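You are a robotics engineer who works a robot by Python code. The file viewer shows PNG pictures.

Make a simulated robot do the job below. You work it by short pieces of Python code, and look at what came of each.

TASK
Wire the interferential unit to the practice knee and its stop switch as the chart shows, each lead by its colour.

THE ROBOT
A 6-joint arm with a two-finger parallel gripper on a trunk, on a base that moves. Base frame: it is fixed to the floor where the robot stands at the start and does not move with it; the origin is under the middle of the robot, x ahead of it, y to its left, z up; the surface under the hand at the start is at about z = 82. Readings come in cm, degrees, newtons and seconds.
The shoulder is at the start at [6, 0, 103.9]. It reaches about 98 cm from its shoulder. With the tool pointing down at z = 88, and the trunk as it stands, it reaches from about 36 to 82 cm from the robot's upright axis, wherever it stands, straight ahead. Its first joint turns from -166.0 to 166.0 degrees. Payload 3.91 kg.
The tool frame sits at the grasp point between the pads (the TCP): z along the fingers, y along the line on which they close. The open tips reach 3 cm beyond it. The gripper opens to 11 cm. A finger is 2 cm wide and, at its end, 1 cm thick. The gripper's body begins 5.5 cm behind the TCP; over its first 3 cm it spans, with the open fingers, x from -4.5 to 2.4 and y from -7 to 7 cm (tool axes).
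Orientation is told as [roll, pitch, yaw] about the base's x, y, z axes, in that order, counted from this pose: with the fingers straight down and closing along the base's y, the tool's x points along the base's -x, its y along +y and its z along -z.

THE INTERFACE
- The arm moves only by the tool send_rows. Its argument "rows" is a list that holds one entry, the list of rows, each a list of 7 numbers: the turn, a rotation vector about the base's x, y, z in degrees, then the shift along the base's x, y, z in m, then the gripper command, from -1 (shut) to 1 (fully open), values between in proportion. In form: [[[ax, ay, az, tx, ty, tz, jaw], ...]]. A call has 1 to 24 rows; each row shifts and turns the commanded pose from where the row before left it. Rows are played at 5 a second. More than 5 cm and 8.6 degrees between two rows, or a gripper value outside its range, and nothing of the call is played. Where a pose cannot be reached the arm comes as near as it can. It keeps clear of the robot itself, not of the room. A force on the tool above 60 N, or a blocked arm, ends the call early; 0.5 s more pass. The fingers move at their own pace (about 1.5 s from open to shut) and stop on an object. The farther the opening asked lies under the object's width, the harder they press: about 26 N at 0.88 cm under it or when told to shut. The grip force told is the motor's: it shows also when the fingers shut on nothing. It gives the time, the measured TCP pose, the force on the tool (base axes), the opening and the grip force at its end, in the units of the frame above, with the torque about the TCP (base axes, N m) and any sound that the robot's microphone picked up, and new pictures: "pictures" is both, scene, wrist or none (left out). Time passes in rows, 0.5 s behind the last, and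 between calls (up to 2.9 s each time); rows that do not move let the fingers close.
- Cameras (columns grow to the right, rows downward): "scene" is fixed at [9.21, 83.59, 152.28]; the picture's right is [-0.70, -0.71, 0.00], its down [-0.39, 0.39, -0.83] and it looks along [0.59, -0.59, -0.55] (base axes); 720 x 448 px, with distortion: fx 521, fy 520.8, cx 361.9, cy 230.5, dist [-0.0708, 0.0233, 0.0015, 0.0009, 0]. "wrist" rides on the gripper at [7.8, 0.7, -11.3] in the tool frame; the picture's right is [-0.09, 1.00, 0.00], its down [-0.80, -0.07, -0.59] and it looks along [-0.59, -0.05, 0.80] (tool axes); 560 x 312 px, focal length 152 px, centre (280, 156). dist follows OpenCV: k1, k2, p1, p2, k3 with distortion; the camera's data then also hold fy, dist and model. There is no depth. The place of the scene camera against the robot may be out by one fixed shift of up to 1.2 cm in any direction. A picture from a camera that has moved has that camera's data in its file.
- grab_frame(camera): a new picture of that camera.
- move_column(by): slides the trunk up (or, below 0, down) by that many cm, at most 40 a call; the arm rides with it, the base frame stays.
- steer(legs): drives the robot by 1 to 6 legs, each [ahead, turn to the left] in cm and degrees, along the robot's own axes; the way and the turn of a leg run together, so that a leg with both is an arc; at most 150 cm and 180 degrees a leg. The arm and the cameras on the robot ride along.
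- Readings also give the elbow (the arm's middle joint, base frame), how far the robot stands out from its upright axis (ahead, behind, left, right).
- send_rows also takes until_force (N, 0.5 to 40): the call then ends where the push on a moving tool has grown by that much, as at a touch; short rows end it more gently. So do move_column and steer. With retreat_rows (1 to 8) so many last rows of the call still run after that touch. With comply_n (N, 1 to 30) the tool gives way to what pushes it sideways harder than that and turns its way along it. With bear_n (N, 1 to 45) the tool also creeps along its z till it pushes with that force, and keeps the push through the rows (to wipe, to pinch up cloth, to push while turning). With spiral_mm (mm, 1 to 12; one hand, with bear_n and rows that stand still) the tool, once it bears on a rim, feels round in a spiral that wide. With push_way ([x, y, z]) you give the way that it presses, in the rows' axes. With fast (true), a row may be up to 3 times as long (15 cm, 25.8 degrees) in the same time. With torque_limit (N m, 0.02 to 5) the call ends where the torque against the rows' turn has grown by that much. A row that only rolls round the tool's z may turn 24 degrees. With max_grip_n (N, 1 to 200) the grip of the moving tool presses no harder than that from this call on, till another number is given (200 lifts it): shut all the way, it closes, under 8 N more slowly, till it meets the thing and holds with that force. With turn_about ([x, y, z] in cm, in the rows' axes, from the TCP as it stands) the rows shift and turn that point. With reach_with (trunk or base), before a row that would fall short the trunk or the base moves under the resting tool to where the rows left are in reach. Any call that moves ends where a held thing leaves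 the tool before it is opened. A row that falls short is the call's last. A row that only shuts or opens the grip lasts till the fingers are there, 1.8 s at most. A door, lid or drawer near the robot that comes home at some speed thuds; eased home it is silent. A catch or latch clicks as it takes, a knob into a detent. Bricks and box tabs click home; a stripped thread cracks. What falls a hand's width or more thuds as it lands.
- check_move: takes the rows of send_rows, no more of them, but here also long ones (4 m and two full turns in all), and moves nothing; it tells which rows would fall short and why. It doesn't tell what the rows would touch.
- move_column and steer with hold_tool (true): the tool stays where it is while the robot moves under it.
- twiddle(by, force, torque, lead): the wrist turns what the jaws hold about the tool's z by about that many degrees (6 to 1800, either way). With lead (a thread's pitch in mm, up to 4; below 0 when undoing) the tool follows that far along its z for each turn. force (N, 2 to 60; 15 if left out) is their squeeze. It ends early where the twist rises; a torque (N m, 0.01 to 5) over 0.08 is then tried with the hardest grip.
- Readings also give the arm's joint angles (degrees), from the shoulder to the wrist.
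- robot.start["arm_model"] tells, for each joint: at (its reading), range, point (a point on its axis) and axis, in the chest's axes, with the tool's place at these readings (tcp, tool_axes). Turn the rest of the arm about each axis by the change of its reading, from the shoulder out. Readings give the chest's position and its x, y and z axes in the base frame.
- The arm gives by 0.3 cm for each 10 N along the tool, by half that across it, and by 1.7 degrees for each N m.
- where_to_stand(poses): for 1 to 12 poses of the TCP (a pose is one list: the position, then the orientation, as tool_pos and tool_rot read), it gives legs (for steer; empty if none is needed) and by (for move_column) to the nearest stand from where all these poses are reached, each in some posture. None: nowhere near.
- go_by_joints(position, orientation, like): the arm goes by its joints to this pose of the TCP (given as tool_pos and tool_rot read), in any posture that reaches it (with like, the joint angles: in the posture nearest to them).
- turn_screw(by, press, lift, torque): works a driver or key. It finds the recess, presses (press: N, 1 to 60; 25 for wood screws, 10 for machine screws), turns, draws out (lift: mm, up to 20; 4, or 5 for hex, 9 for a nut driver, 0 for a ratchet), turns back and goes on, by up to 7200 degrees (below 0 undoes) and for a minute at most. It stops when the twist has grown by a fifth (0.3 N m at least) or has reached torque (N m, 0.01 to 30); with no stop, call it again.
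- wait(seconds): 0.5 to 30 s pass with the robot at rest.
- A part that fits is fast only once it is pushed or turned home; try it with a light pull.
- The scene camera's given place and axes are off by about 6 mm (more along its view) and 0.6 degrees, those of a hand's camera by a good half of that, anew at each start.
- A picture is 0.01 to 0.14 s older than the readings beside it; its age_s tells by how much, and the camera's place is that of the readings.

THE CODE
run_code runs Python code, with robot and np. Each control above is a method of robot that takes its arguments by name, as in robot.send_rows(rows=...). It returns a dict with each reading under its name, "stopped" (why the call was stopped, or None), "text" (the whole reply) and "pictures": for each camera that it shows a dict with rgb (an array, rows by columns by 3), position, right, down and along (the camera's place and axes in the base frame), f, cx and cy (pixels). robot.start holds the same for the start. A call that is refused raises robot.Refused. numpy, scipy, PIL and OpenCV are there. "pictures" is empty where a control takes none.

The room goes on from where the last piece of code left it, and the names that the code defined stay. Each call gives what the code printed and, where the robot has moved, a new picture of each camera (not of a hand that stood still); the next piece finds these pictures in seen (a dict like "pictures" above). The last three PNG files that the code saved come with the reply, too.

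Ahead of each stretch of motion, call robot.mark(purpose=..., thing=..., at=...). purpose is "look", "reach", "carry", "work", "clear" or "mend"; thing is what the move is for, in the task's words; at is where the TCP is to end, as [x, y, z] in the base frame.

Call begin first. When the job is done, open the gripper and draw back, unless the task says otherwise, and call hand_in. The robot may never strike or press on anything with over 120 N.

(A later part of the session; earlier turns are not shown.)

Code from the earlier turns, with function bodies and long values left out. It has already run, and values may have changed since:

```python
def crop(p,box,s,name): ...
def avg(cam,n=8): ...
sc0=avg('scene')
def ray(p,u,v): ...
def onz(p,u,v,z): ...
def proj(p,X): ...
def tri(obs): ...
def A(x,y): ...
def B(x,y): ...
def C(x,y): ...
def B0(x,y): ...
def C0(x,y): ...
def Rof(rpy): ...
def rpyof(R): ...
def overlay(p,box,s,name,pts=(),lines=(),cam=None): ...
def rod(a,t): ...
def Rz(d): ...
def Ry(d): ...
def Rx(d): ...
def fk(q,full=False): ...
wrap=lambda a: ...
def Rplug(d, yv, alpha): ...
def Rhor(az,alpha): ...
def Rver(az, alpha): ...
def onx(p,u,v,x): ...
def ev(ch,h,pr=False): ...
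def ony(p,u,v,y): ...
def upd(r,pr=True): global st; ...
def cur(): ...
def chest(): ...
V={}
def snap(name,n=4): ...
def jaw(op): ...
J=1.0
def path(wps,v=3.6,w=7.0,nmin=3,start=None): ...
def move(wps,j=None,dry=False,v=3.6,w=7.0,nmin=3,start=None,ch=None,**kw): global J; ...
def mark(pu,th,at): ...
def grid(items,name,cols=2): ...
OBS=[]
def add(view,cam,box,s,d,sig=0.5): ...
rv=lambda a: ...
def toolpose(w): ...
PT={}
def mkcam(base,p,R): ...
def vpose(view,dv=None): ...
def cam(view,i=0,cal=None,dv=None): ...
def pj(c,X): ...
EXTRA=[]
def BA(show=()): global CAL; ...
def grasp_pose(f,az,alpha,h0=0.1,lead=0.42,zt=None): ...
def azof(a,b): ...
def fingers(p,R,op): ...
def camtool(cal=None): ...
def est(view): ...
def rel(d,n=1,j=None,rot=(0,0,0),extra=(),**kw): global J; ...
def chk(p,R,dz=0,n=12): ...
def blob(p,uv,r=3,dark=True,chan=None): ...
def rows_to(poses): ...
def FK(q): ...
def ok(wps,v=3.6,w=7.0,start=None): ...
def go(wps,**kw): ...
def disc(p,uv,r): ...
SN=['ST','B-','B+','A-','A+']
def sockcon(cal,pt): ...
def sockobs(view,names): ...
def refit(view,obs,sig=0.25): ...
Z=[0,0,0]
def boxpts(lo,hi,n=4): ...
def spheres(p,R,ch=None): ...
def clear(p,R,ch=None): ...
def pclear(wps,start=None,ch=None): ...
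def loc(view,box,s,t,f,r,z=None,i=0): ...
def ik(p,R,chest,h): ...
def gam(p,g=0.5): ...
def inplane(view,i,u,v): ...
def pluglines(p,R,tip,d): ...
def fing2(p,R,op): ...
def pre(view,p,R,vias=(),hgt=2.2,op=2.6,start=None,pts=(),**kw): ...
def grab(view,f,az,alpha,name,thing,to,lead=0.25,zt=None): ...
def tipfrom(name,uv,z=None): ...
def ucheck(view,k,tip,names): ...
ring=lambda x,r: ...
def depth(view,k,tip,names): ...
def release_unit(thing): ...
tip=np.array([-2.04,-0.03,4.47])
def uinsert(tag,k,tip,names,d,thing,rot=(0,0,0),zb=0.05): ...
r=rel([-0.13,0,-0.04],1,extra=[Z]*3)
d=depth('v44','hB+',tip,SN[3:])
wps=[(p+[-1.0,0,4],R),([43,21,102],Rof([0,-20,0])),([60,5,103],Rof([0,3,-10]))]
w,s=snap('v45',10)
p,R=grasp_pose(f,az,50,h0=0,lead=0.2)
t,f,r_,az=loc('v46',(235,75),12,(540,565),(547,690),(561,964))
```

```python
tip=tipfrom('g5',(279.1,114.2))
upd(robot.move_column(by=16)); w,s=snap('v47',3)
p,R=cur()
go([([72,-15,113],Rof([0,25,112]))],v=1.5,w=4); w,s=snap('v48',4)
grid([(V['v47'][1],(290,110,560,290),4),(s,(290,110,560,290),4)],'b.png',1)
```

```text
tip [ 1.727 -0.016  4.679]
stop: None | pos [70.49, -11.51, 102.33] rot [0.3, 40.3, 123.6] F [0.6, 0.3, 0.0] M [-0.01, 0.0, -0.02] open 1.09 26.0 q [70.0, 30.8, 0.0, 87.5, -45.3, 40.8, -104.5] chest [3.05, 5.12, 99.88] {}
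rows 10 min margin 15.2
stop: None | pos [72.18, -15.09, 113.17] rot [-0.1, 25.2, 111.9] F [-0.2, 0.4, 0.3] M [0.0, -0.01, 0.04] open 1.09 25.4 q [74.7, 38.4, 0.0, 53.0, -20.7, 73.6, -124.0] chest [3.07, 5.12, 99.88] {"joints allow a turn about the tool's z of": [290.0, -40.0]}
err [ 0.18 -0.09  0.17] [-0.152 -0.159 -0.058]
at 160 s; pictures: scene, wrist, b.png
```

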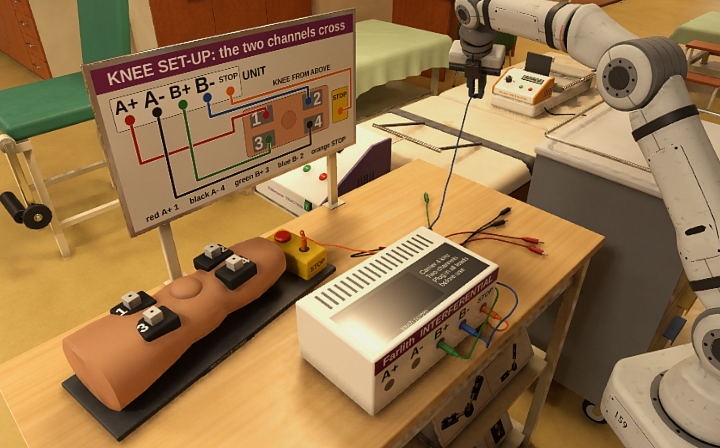

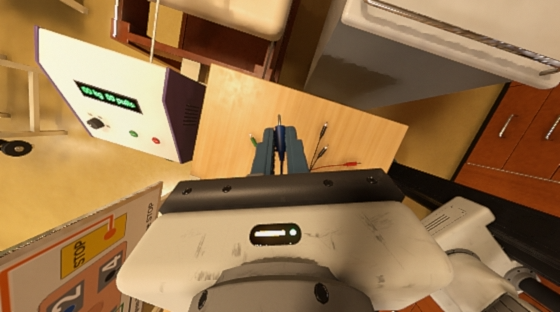

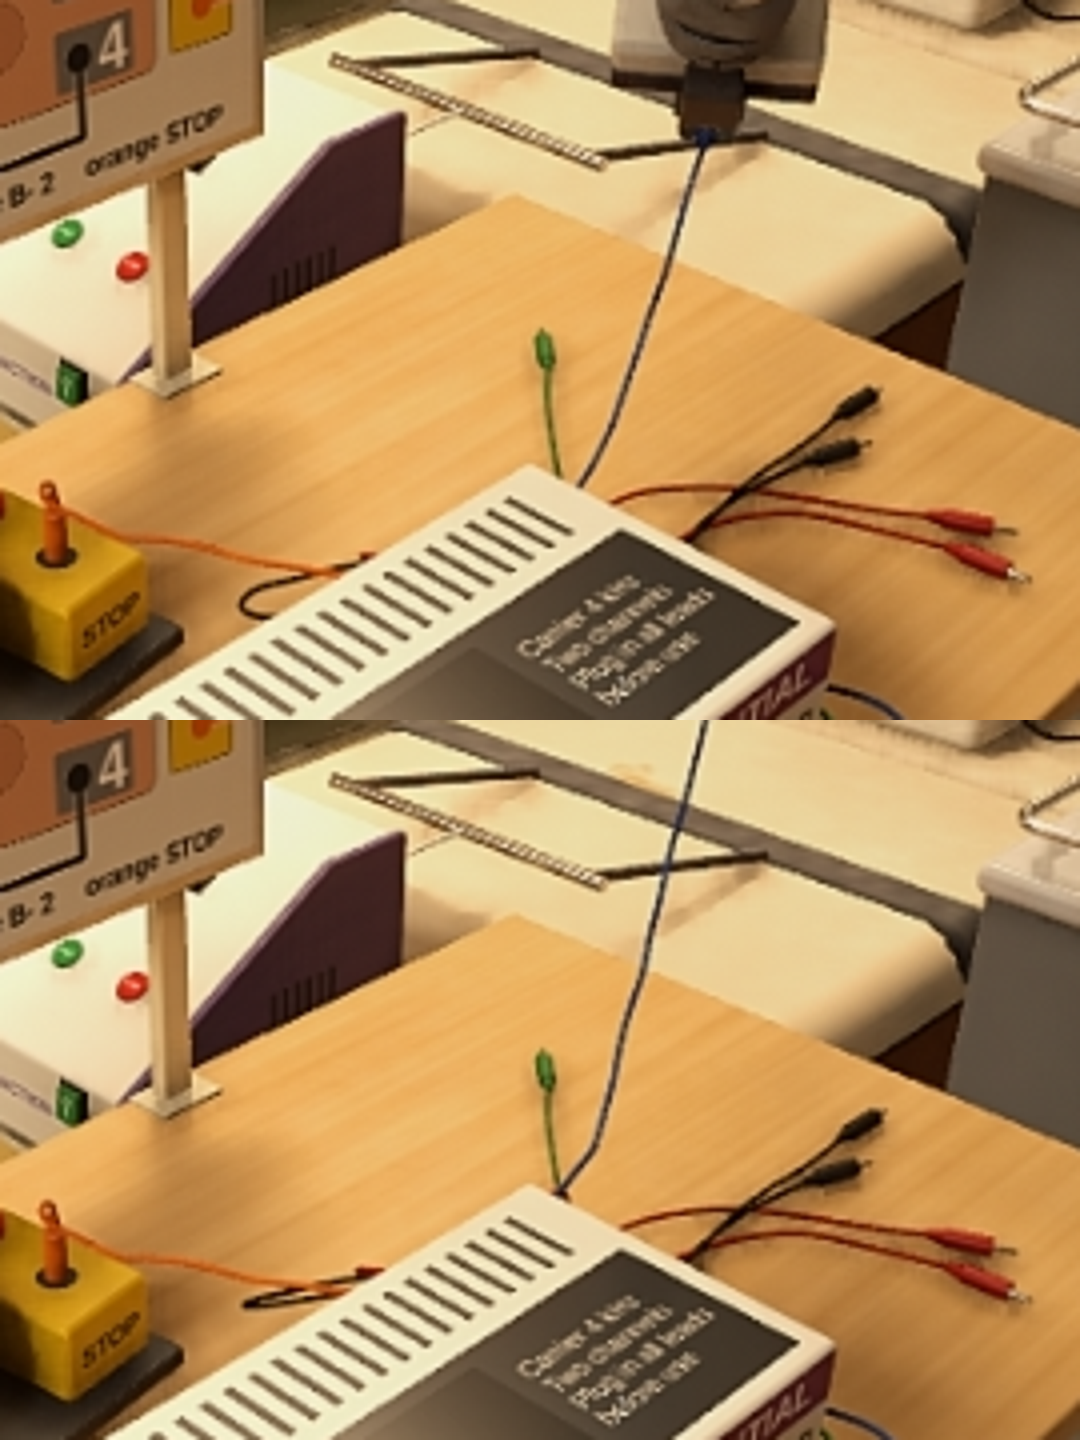

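```python
wps=[([69,-8,127],Rof([0,0,85])),([68,8,134],Rof([0,-25,55]))]
go(wps,v=2,w=5); w,s=snap('v49',4)
crop(s,(280,0,580,380),3,'b.png'); crop(w,(180,0,460,170),5,'a.png')
```

```text
would fall short: row 6, 7, 8, 9, 10, 11 (row 6: the arm is stretched; short by 1.5 cm and 3.0 degrees; the last pose is in reach with the trunk moved by 10.0 cm; with reach_with the robot looks for a place from which the rows are in reach)
rows 19 min margin -21.2
[ 72.2 -15.1 113.2] [  75.   39.   52.  -21.   74. -124.] 15
[ 71.8 -14.7 114.9] [  75.   40.   47.  -18.   79. -123.] 11
[ 70.7 -13.3 119. ] [  76.   44.   32.  -14.   95. -120.] 4
[ 69.9 -11.5 122.6] None -13
[ 69.2  -9.3 125.7] None -18
[ 68.8  -6.8 128. ] None -21
[ 68.5  -3.8 130.1] None -21
[ 68.2  -0.2 131.8] None -19
[ 68.1   3.9 133.2] None -16
[ 68.    7.5 133.9] None -13
[ 68.   8. 134.] None -12
would fall short: row 6, 7, 8, 9, 10, 11 (row 6: the arm is stretched; short by 1.5 cm and 3.0 degrees; the last pose is in reach with the trunk moved by 10.0 cm; with reach_with the robot looks for a place from which the rows are in reach)
Traceback (most recent call last):
  File "code71", line 3, in <module>
    go(wps,v=2,w=5); w,s=snap('v49',4)
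    ~~^^^^^^^^^^^^^
  File "code25", line 11, in go
    move(wps,dry=True,**kw); raise RuntimeError('path not clear')
                             ^^^^^^^^^^^^^^^^^^^^^^^^^^^^^^^^^^^^
RuntimeError: path not clear
at 160 s; pictures: scene, wrist
```

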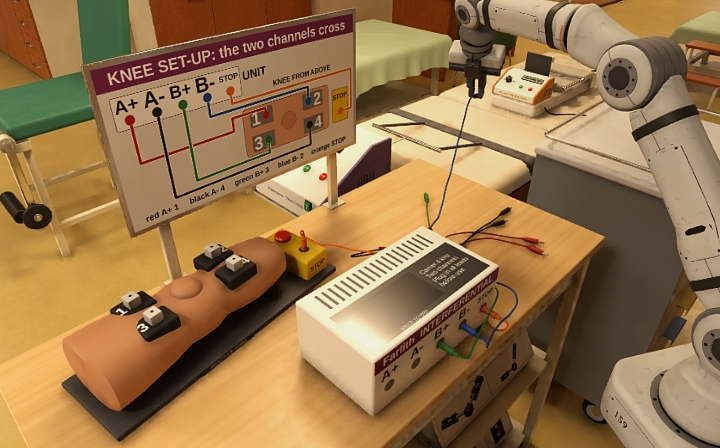

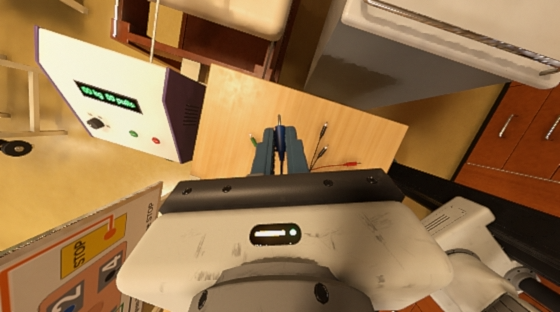

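```python
wps=[([63,-11,121],Rof([0,-5,85])),([62,3,133],Rof([0,-32,50]))]
go(wps,v=2,w=5.5); w,s=snap('v49',4)
crop(s,(280,0,580,380),3,'b.png'); crop(w,(180,0,460,170),5,'a.png')
```

```text
rows 19 min margin 10.0
stop: None | pos [61.9, 3.03, 133.05] rot [-0.1, -32.1, 49.9] F [0.7, 0.0, -0.6] M [-0.02, 0.01, 0.04] open 1.09 26.5 q [77.0, 18.9, 0.0, 55.0, 29.5, 92.2, -62.8] chest [3.04, 5.11, 99.88] {"joints allow a turn about the tool's z of": [230.0, -110.0]}
err [-0.1   0.03  0.05] [ 0.022 -0.129 -0.153]
at 165 s; pictures: scene, wrist, b.png, a.png
```

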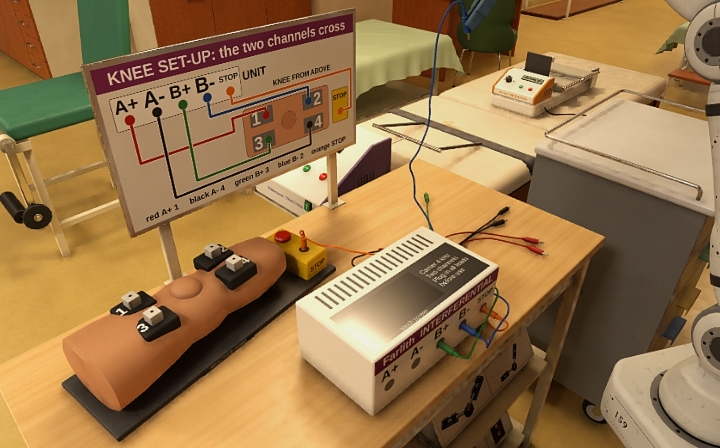

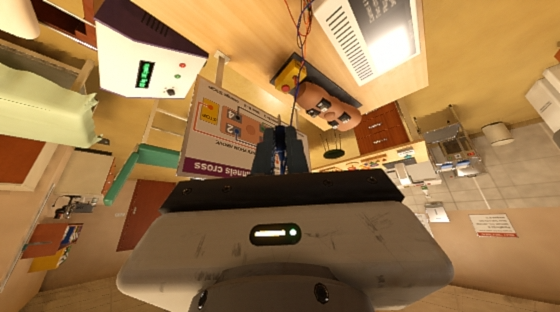

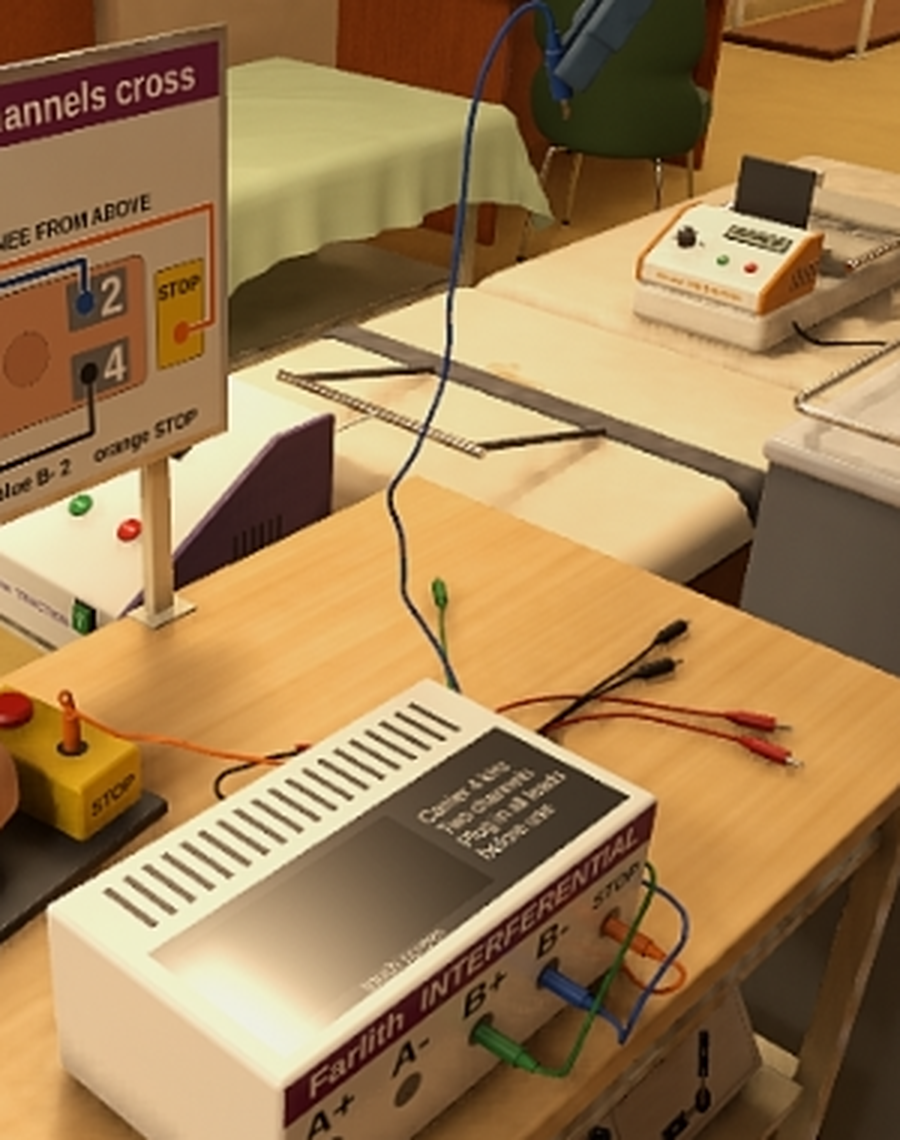

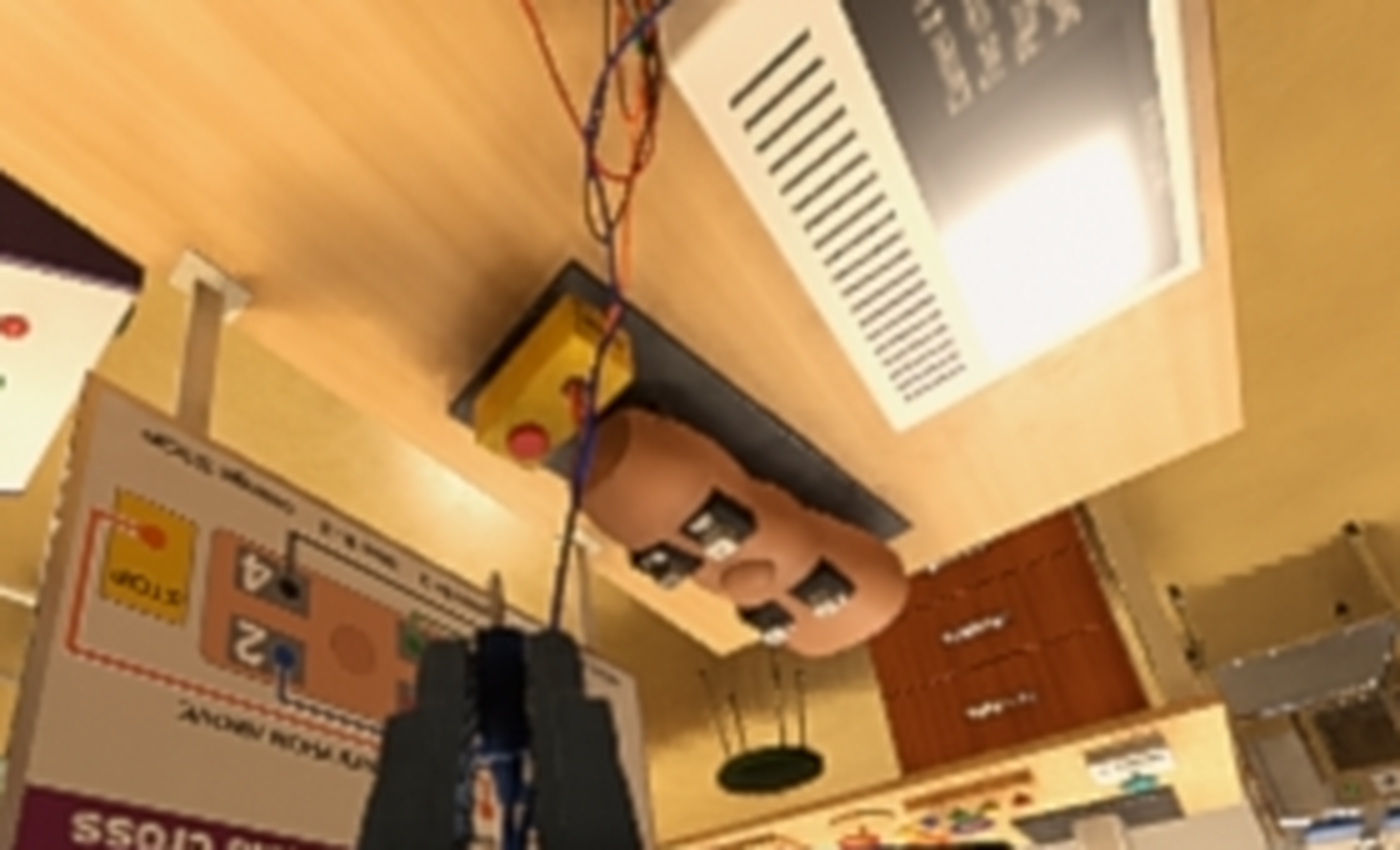

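```python
R2=Rver(22,50); pe=PT['e2']-R2@tip
wps=[([59,28,135],Rof([0,-42,25])),([68,44,124],R2),(pe+[-1.5,-0.5,7],R2)]; print(pclear(wps),clear(pe-[0,0,1.4],R2),ik(pe,R2,*chest()))
go(wps,v=2.8,w=5.5,start=est('v49')); w,s=snap('v50',8); p,R=vpose('v50')
EN=['e1','e2','e3','e4']
overlay(w,(230,20,450,140),6,'a.png',pts=[PT[k] for k in EN]+[p+R@tip],cam=cam('v50'))
overlay(s,(170,180,290,290),9,'b.png',pts=[PT[k] for k in EN]+[p+R@tip],cam=cam('v50',1))
```

```text
{} {'unit': (4.6, 'cam'), 'knee': (5.3, 'cam')} (array([ 30.938,  47.74 ,  65.082, -16.408,  18.054,  19.869]), np.float64(25.123055223226288))
rows 26 min margin 16.5
stop: None | pos [78.74, 47.87, 106.97] rot [-0.1, -50.1, 22.1] F [0.3, -0.9, 0.7] M [0.01, 0.05, -0.02] open 1.09 25.9 q [30.7, 41.9, 0.0, 64.7, -12.2, 24.0, 15.3] chest [3.07, 5.13, 99.89] {"joints allow a turn about the tool's z of": [150.0, -190.0]}
err [ 0.128 -0.164  0.002] [-0.022 -0.117  0.023]
at 171 s; pictures: scene, wrist, a.png, b.png
```

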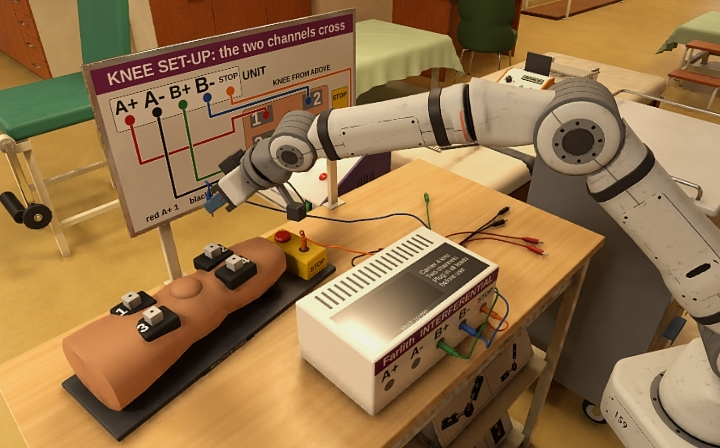

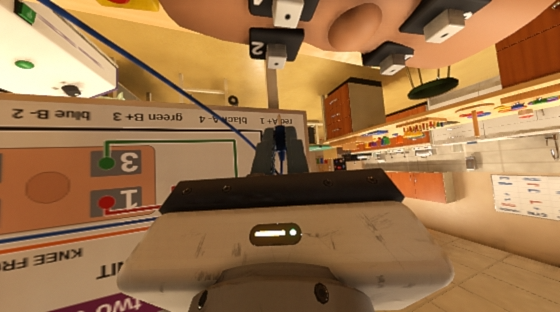

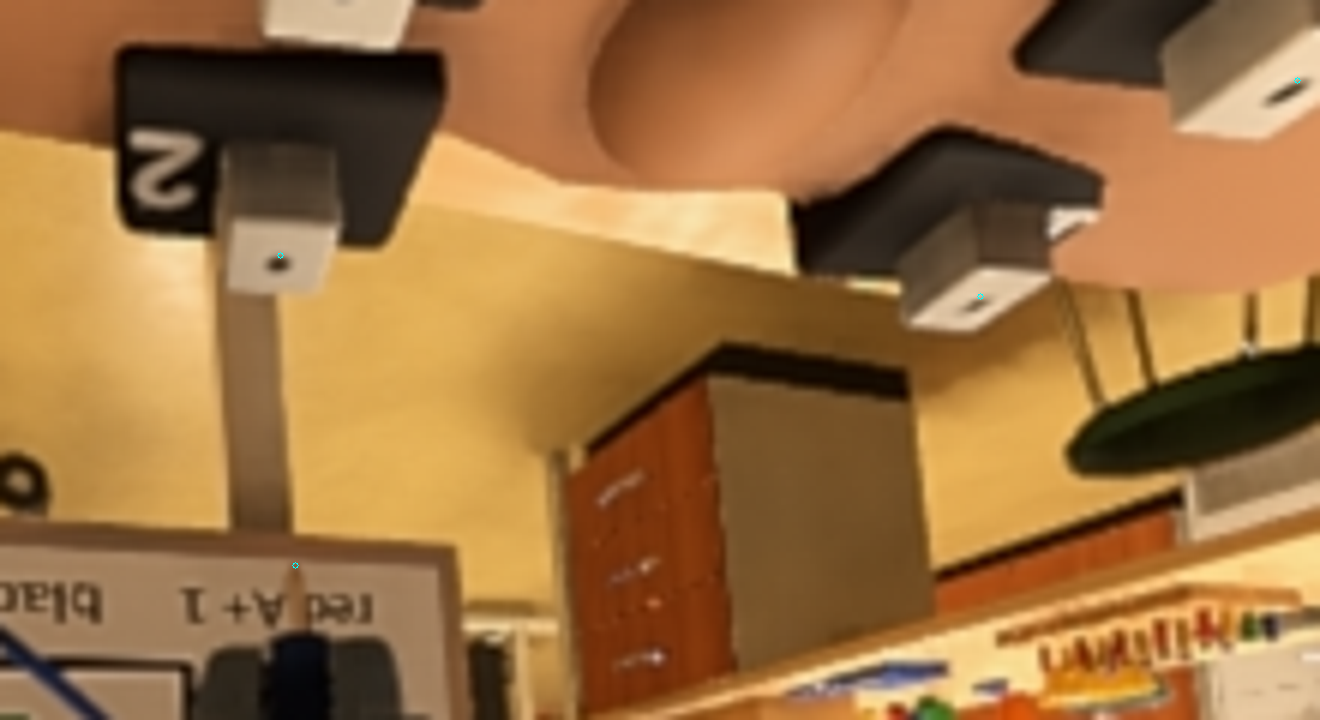

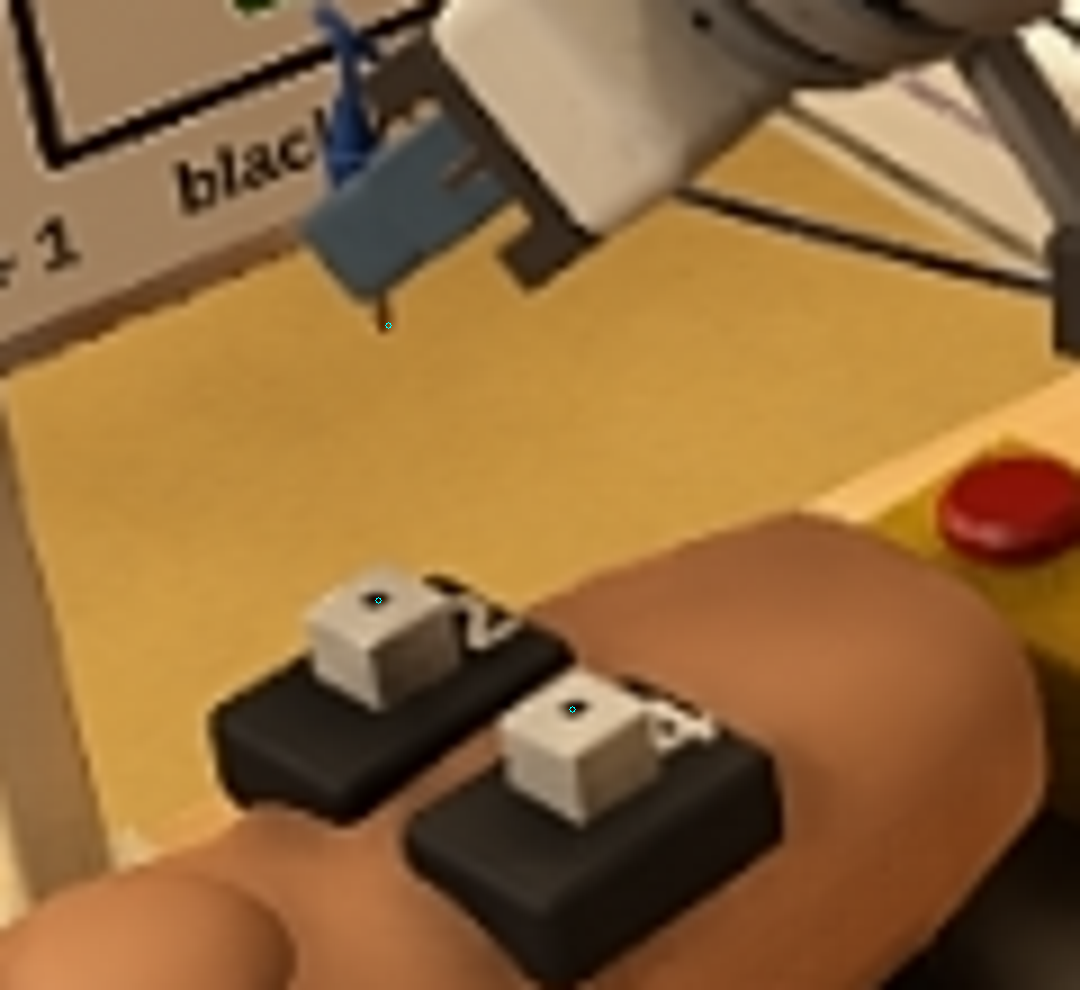

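```python
c=cam('v50'); ob={k:blob(w,uv,r) for k,uv,r in [('e2',(276.3,64),3),('e4',(288,17),5),('e1',(392.5,70.8),2),('e3',(444.3,35.3),3.2)]}; print(ob)
ob['e1']=(392.5,70.8); ob['e3']=(444.4,35.3)
add('v50',0,(0,0),1,ob,0.3)
OBS[:]=[o for o in OBS if not(o[0]=='v0' and o[1]==1 and o[2] in EN)]
ob={k:blob(sc0,pj(cam('v0',1),PT[k]),2.2) for k in EN}; print(ob); add('v0',1,(0,0),1,ob,0.2)
PT['@t5']=tip; add('v50',0,(0,0),1,{'@t5':(279.1,114.0)},0.3); add('v50',1,(170,180),9,{'@t5':(384,333)},0.4)
EXTRA.append(lambda cal,pt,t=tip.copy():(pt['@t5']-t)/0.07)
EXTRA.append(lambda cal,pt:np.diff([pt[k][2] for k in EN])/0.02)
BA(EN+['@t5','sw','hST','hA+'])
tip=PT['@t5']
def echeck(view,k,tip,others=()):
    w,s=snap(view,8); c=cam(view); ob={n:blob(w,pj(c,PT[n]),2.2) for n in (k,)+tuple(others)}; print({n:v-pj(c,PT[n]) for n,v in ob.items()})
    p,R=vpose(view); d=PT[k]-p-R@tip; print('hole-tip',d,rpyof(R))
    overlay(w,(245,80,320,140),15,'a.png',pts=[PT[n] for n in EN]+[p+R@tip],cam=cam(view))
    u,v=pj(cam(view,1),PT[k]).round().astype(int); box=(u-28,v-35,u+28,v+15); print(box)
    overlay(s,box,19,'b.png',pts=[PT[k],p+R@tip],cam=cam(view,1)); return d
pe=PT['e2']-R2@tip
go([(pe+[0,0,0.7],R2)],v=1.6,start=est('v50')); d=echeck('v51','e2',tip,['e4'])
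```

```text
{'e2': array([276.371,  64.089]), 'e4': array([287.699,  16.953]), 'e1': array([392.778,  70.914]), 'e3': array([444.386,  35.524])}
{'e1': array([130.128, 295.937]), 'e2': array([211.724, 246.612]), 'e3': array([151.883, 311.487]), 'e4': array([233.845, 258.69 ])}
cal [ 0.187 -0.066 -0.265 -0.187 -0.019  0.043 -0.325  0.222 -0.569 -0.956
  0.208 -0.041] 
sd [0.047 0.033 0.067 0.106 0.083 0.075 0.212 0.184 0.24  0.144 0.118 0.071] rms 0.4119884539222629
e1 [80.003 66.297 95.723] [0.092 0.078 0.074]
e2 [82.487 49.45  95.726] [0.096 0.058 0.072]
e3 [74.029 65.413 95.729] [0.081 0.075 0.072]
e4 [76.521 48.573 95.731] [0.081 0.053 0.073]
@t5 [ 1.725 -0.008  4.712] [0.04  0.026 0.064]
sw [78.562 31.4   87.89 ] [0.055 0.061 0.059]
hST [42.852 19.062 86.894] [0.061 0.042 0.068]
hA+ [42.979 43.954 86.895] [0.081 0.083 0.07 ]
rows 6 min margin 24.6
stop: None | pos [80.23, 48.57, 100.71] rot [0.0, -50.1, 21.7] F [-0.3, 0.1, -0.5] M [-0.03, 0.05, 0.0] open 1.09 25.8 q [30.6, 47.2, 0.0, 64.9, -16.7, 18.9, 20.4] chest [3.07, 5.13, 99.89] {"joints allow a turn about the tool's z of": [150.0, -190.0]}
err [ 0.065  0.049 -0.066] [ 0.037 -0.093 -0.3  ]
{'e2': array([-0.002,  0.508]), 'e4': array([0.077, 0.758])}
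hole-tip [ 0.04   0.016 -0.626] [  0.032 -50.123  21.697]
(np.int64(184), np.int64(212), np.int64(240), np.int64(262))
at 173 s; pictures: scene, wrist, a.png, b.png
```

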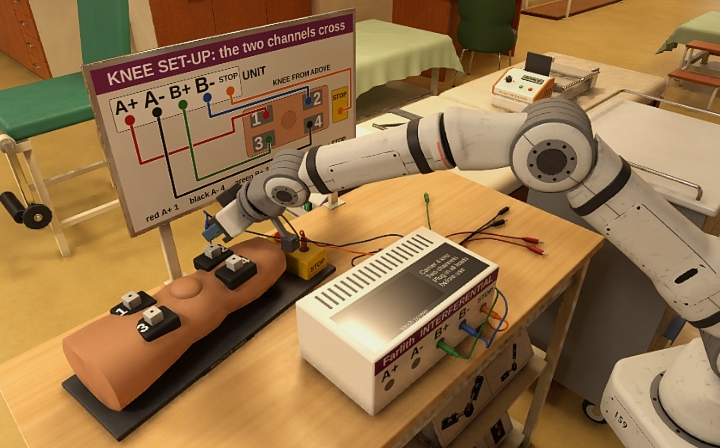

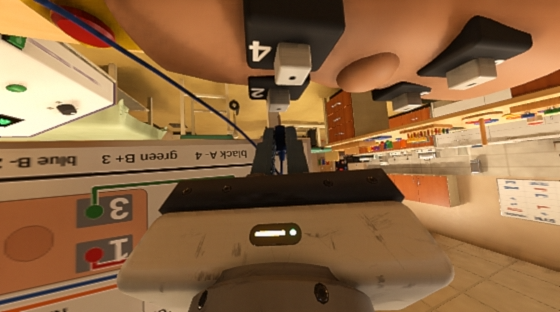

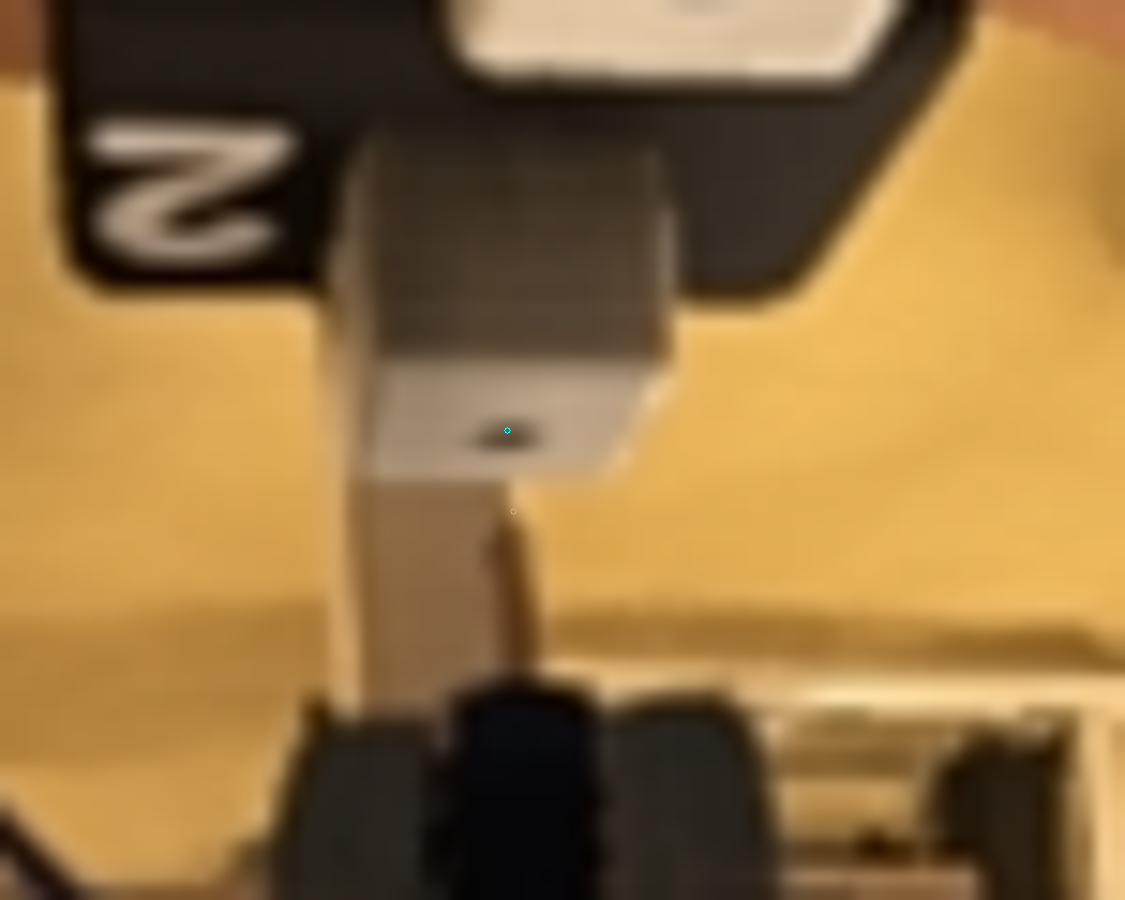

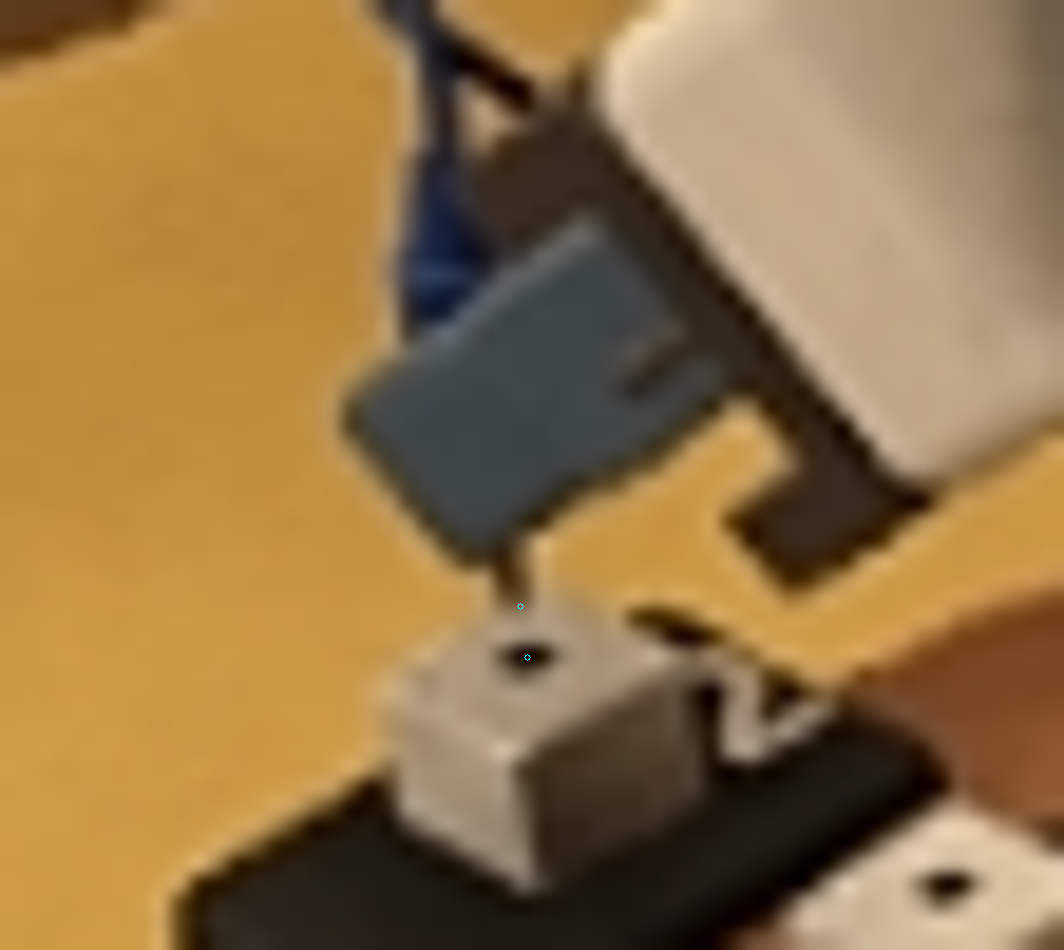

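```python
def einsert(tag,k,tip,d,az,thing):
    p,R=cur(); mark('work',thing,p+d+[0,0,-1.35])
    a=d+[0,0,0.3]
    rows=[[0,0,0,*[float(x)/200 for x in a],J]]*2+[[0,0,0,0,0,-0.0013,J]]*15
    upd(robot.send_rows(rows=[rows],until_force=7))
    d=depth(tag+'i',k,tip,None)
    if d[2]<0.6: return d,False
    r=rel(Rz(az)@[0.15,0,-(1.38-d[2]+0.62)],5,extra=[Z]*2)
    d=depth(tag+'j',k,tip,None)
    return d,('heard' in r)
d,done=einsert('v52','e2',tip,np.array([0,0.01,-0.6]),22,'blue plug into electrode 2')
w,s=snap('tmp'); grid([(gam(V['v51'][0],.7),(250,95,310,165),10),(gam(w,.7),(250,95,310,165),10)],'a.png')
```

```text
stop: stopped in row 17: the force on the tool changed by as much as was asked; the commanded pose now lies on the row's line, as far along as the tool got | pos [80.04, 48.52, 99.18] rot [0.0, -50.1, 21.8] F [0.5, 0.0, 1.5] M [0.01, -0.05, -0.01] open 1.09 25.7 q [30.6, 47.9, 0.0, 65.9, -18.5, 17.2, 22.2] chest [3.05, 5.13, 99.88] {"joints allow a turn about the tool's z of": [150.0, -190.0], 'stopped in row 17': "the force on the tool changed by as much as was asked; the commanded pose now lies on the row's line, as far along as the tool got"}
hole-tip [0.194 0.014 0.92 ]
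stop: None | pos [80.05, 48.56, 98.56] rot [-0.1, -50.4, 21.7] F [-3.4, -2.5, 9.0] M [0.02, -0.07, 0.03] open 1.09 26.1 q [30.6, 48.4, 0.0, 66.1, -19.6, 16.2, 23.3] chest [3.07, 5.01, 99.91] {'mean force': [-3.91, -1.85, 9.87], "joints allow a turn about the tool's z of": [150.0, -190.0], 'heard': 'snap'}
hole-tip [ 0.083 -0.061  1.457]
at 178 s; pictures: scene, wrist, a.png
```

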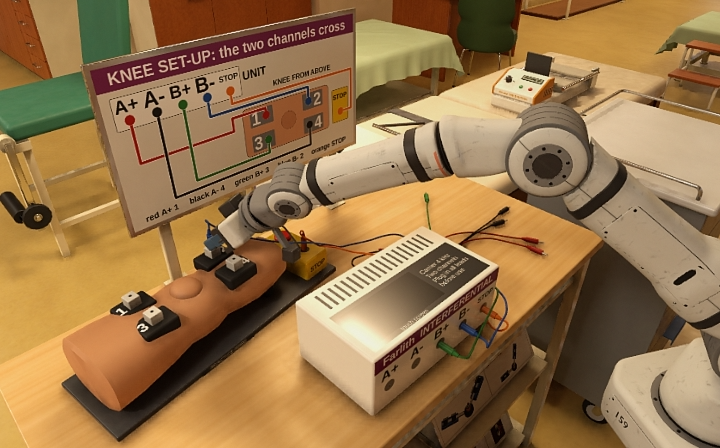

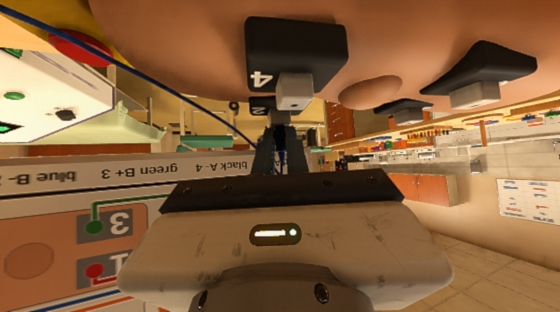

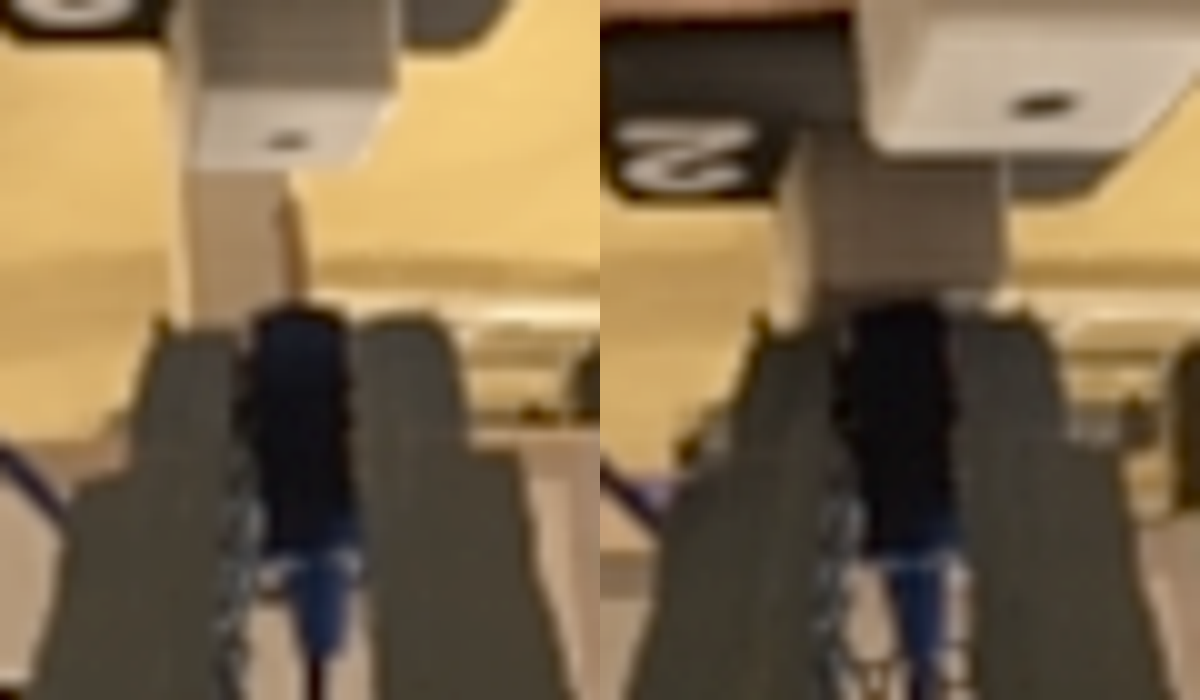

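```python
def epull(tag,k,tip,az,F):
    r=rel(Rz(az)@[-0.12,0,(F+3.0)/16.5],3,extra=[Z]*3); d=depth(tag,k,tip,None); return r,d
r,d=epull('v53','e2',tip,22,9.9)
assert d[2]>1.25 and r['mean force'][2]<-1.2
p,R=cur(); mark('clear','blue plug in electrode 2',p-4*R[:,2]); rel([0,0,-0.1],1,j=jaw(2.3),extra=[Z,Z])
p,R=cur(); mark('reach','black lead, plug for the unit',[62,-17,85])
wps=[(p-4.5*R[:,2]+[0,0,1.5],R),([68,32,113],Rof([0,-30,5])),([63,3,103],Rof([0,3,-25]))]; print(pclear(wps))
go(wps,v=3.4,j=jaw(2.6)); w,s=snap('v54',10)
crop(w,(140,0,460,190),4,'a.png'); crop(s,(190,170,560,370),4,'b.png'); crop(w,(270,20,410,150),9,'c.png')
```

```text
stop: None | pos [80.09, 48.58, 98.59] rot [-0.1, -49.9, 21.6] F [0.1, -1.6, -2.5] M [-0.08, -0.01, -0.04] open 1.09 26.0 q [30.6, 48.3, 0.0, 65.9, -18.8, 17.1, 22.5] chest [3.25, 5.21, 99.93] {'mean force': [0.1, -0.42, -1.24], "joints allow a turn about the tool's z of": [150.0, -190.0]}
hole-tip [ 0.11  -0.085  1.449]
stop: None | pos [80.06, 48.63, 98.86] rot [0.1, -50.3, 21.7] F [0.6, 0.5, -0.3] M [-0.02, -0.03, -0.02] open 2.26 0.1 q [30.6, 48.2, 0.0, 65.9, -19.3, 16.8, 23.2] chest [3.23, 5.21, 99.94] {'mean force': [-0.04, -0.13, 0.11], "joints allow a turn about the tool's z of": [150.0, -190.0]}
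{'unit': (4.7, 'cam'), 'knee': (5.5, 'cam')}
rows 19 min margin 26.6
stop: None | pos [62.94, 3.12, 102.9] rot [-0.1, 3.5, -24.8] F [-0.1, 0.5, 0.3] M [-0.03, 0.01, 0.04] open 2.58 0.0 q [66.9, 28.8, 0.0, 82.3, 1.0, 72.3, 16.9] chest [3.23, 5.2, 99.94] {"joints allow a turn about the tool's z of": [150.0, -190.0]}
err [-0.06  0.12 -0.1 ] [0.12  0.496 0.206]
at 185 s; pictures: scene, wrist, a.png, b.png, c.png
```

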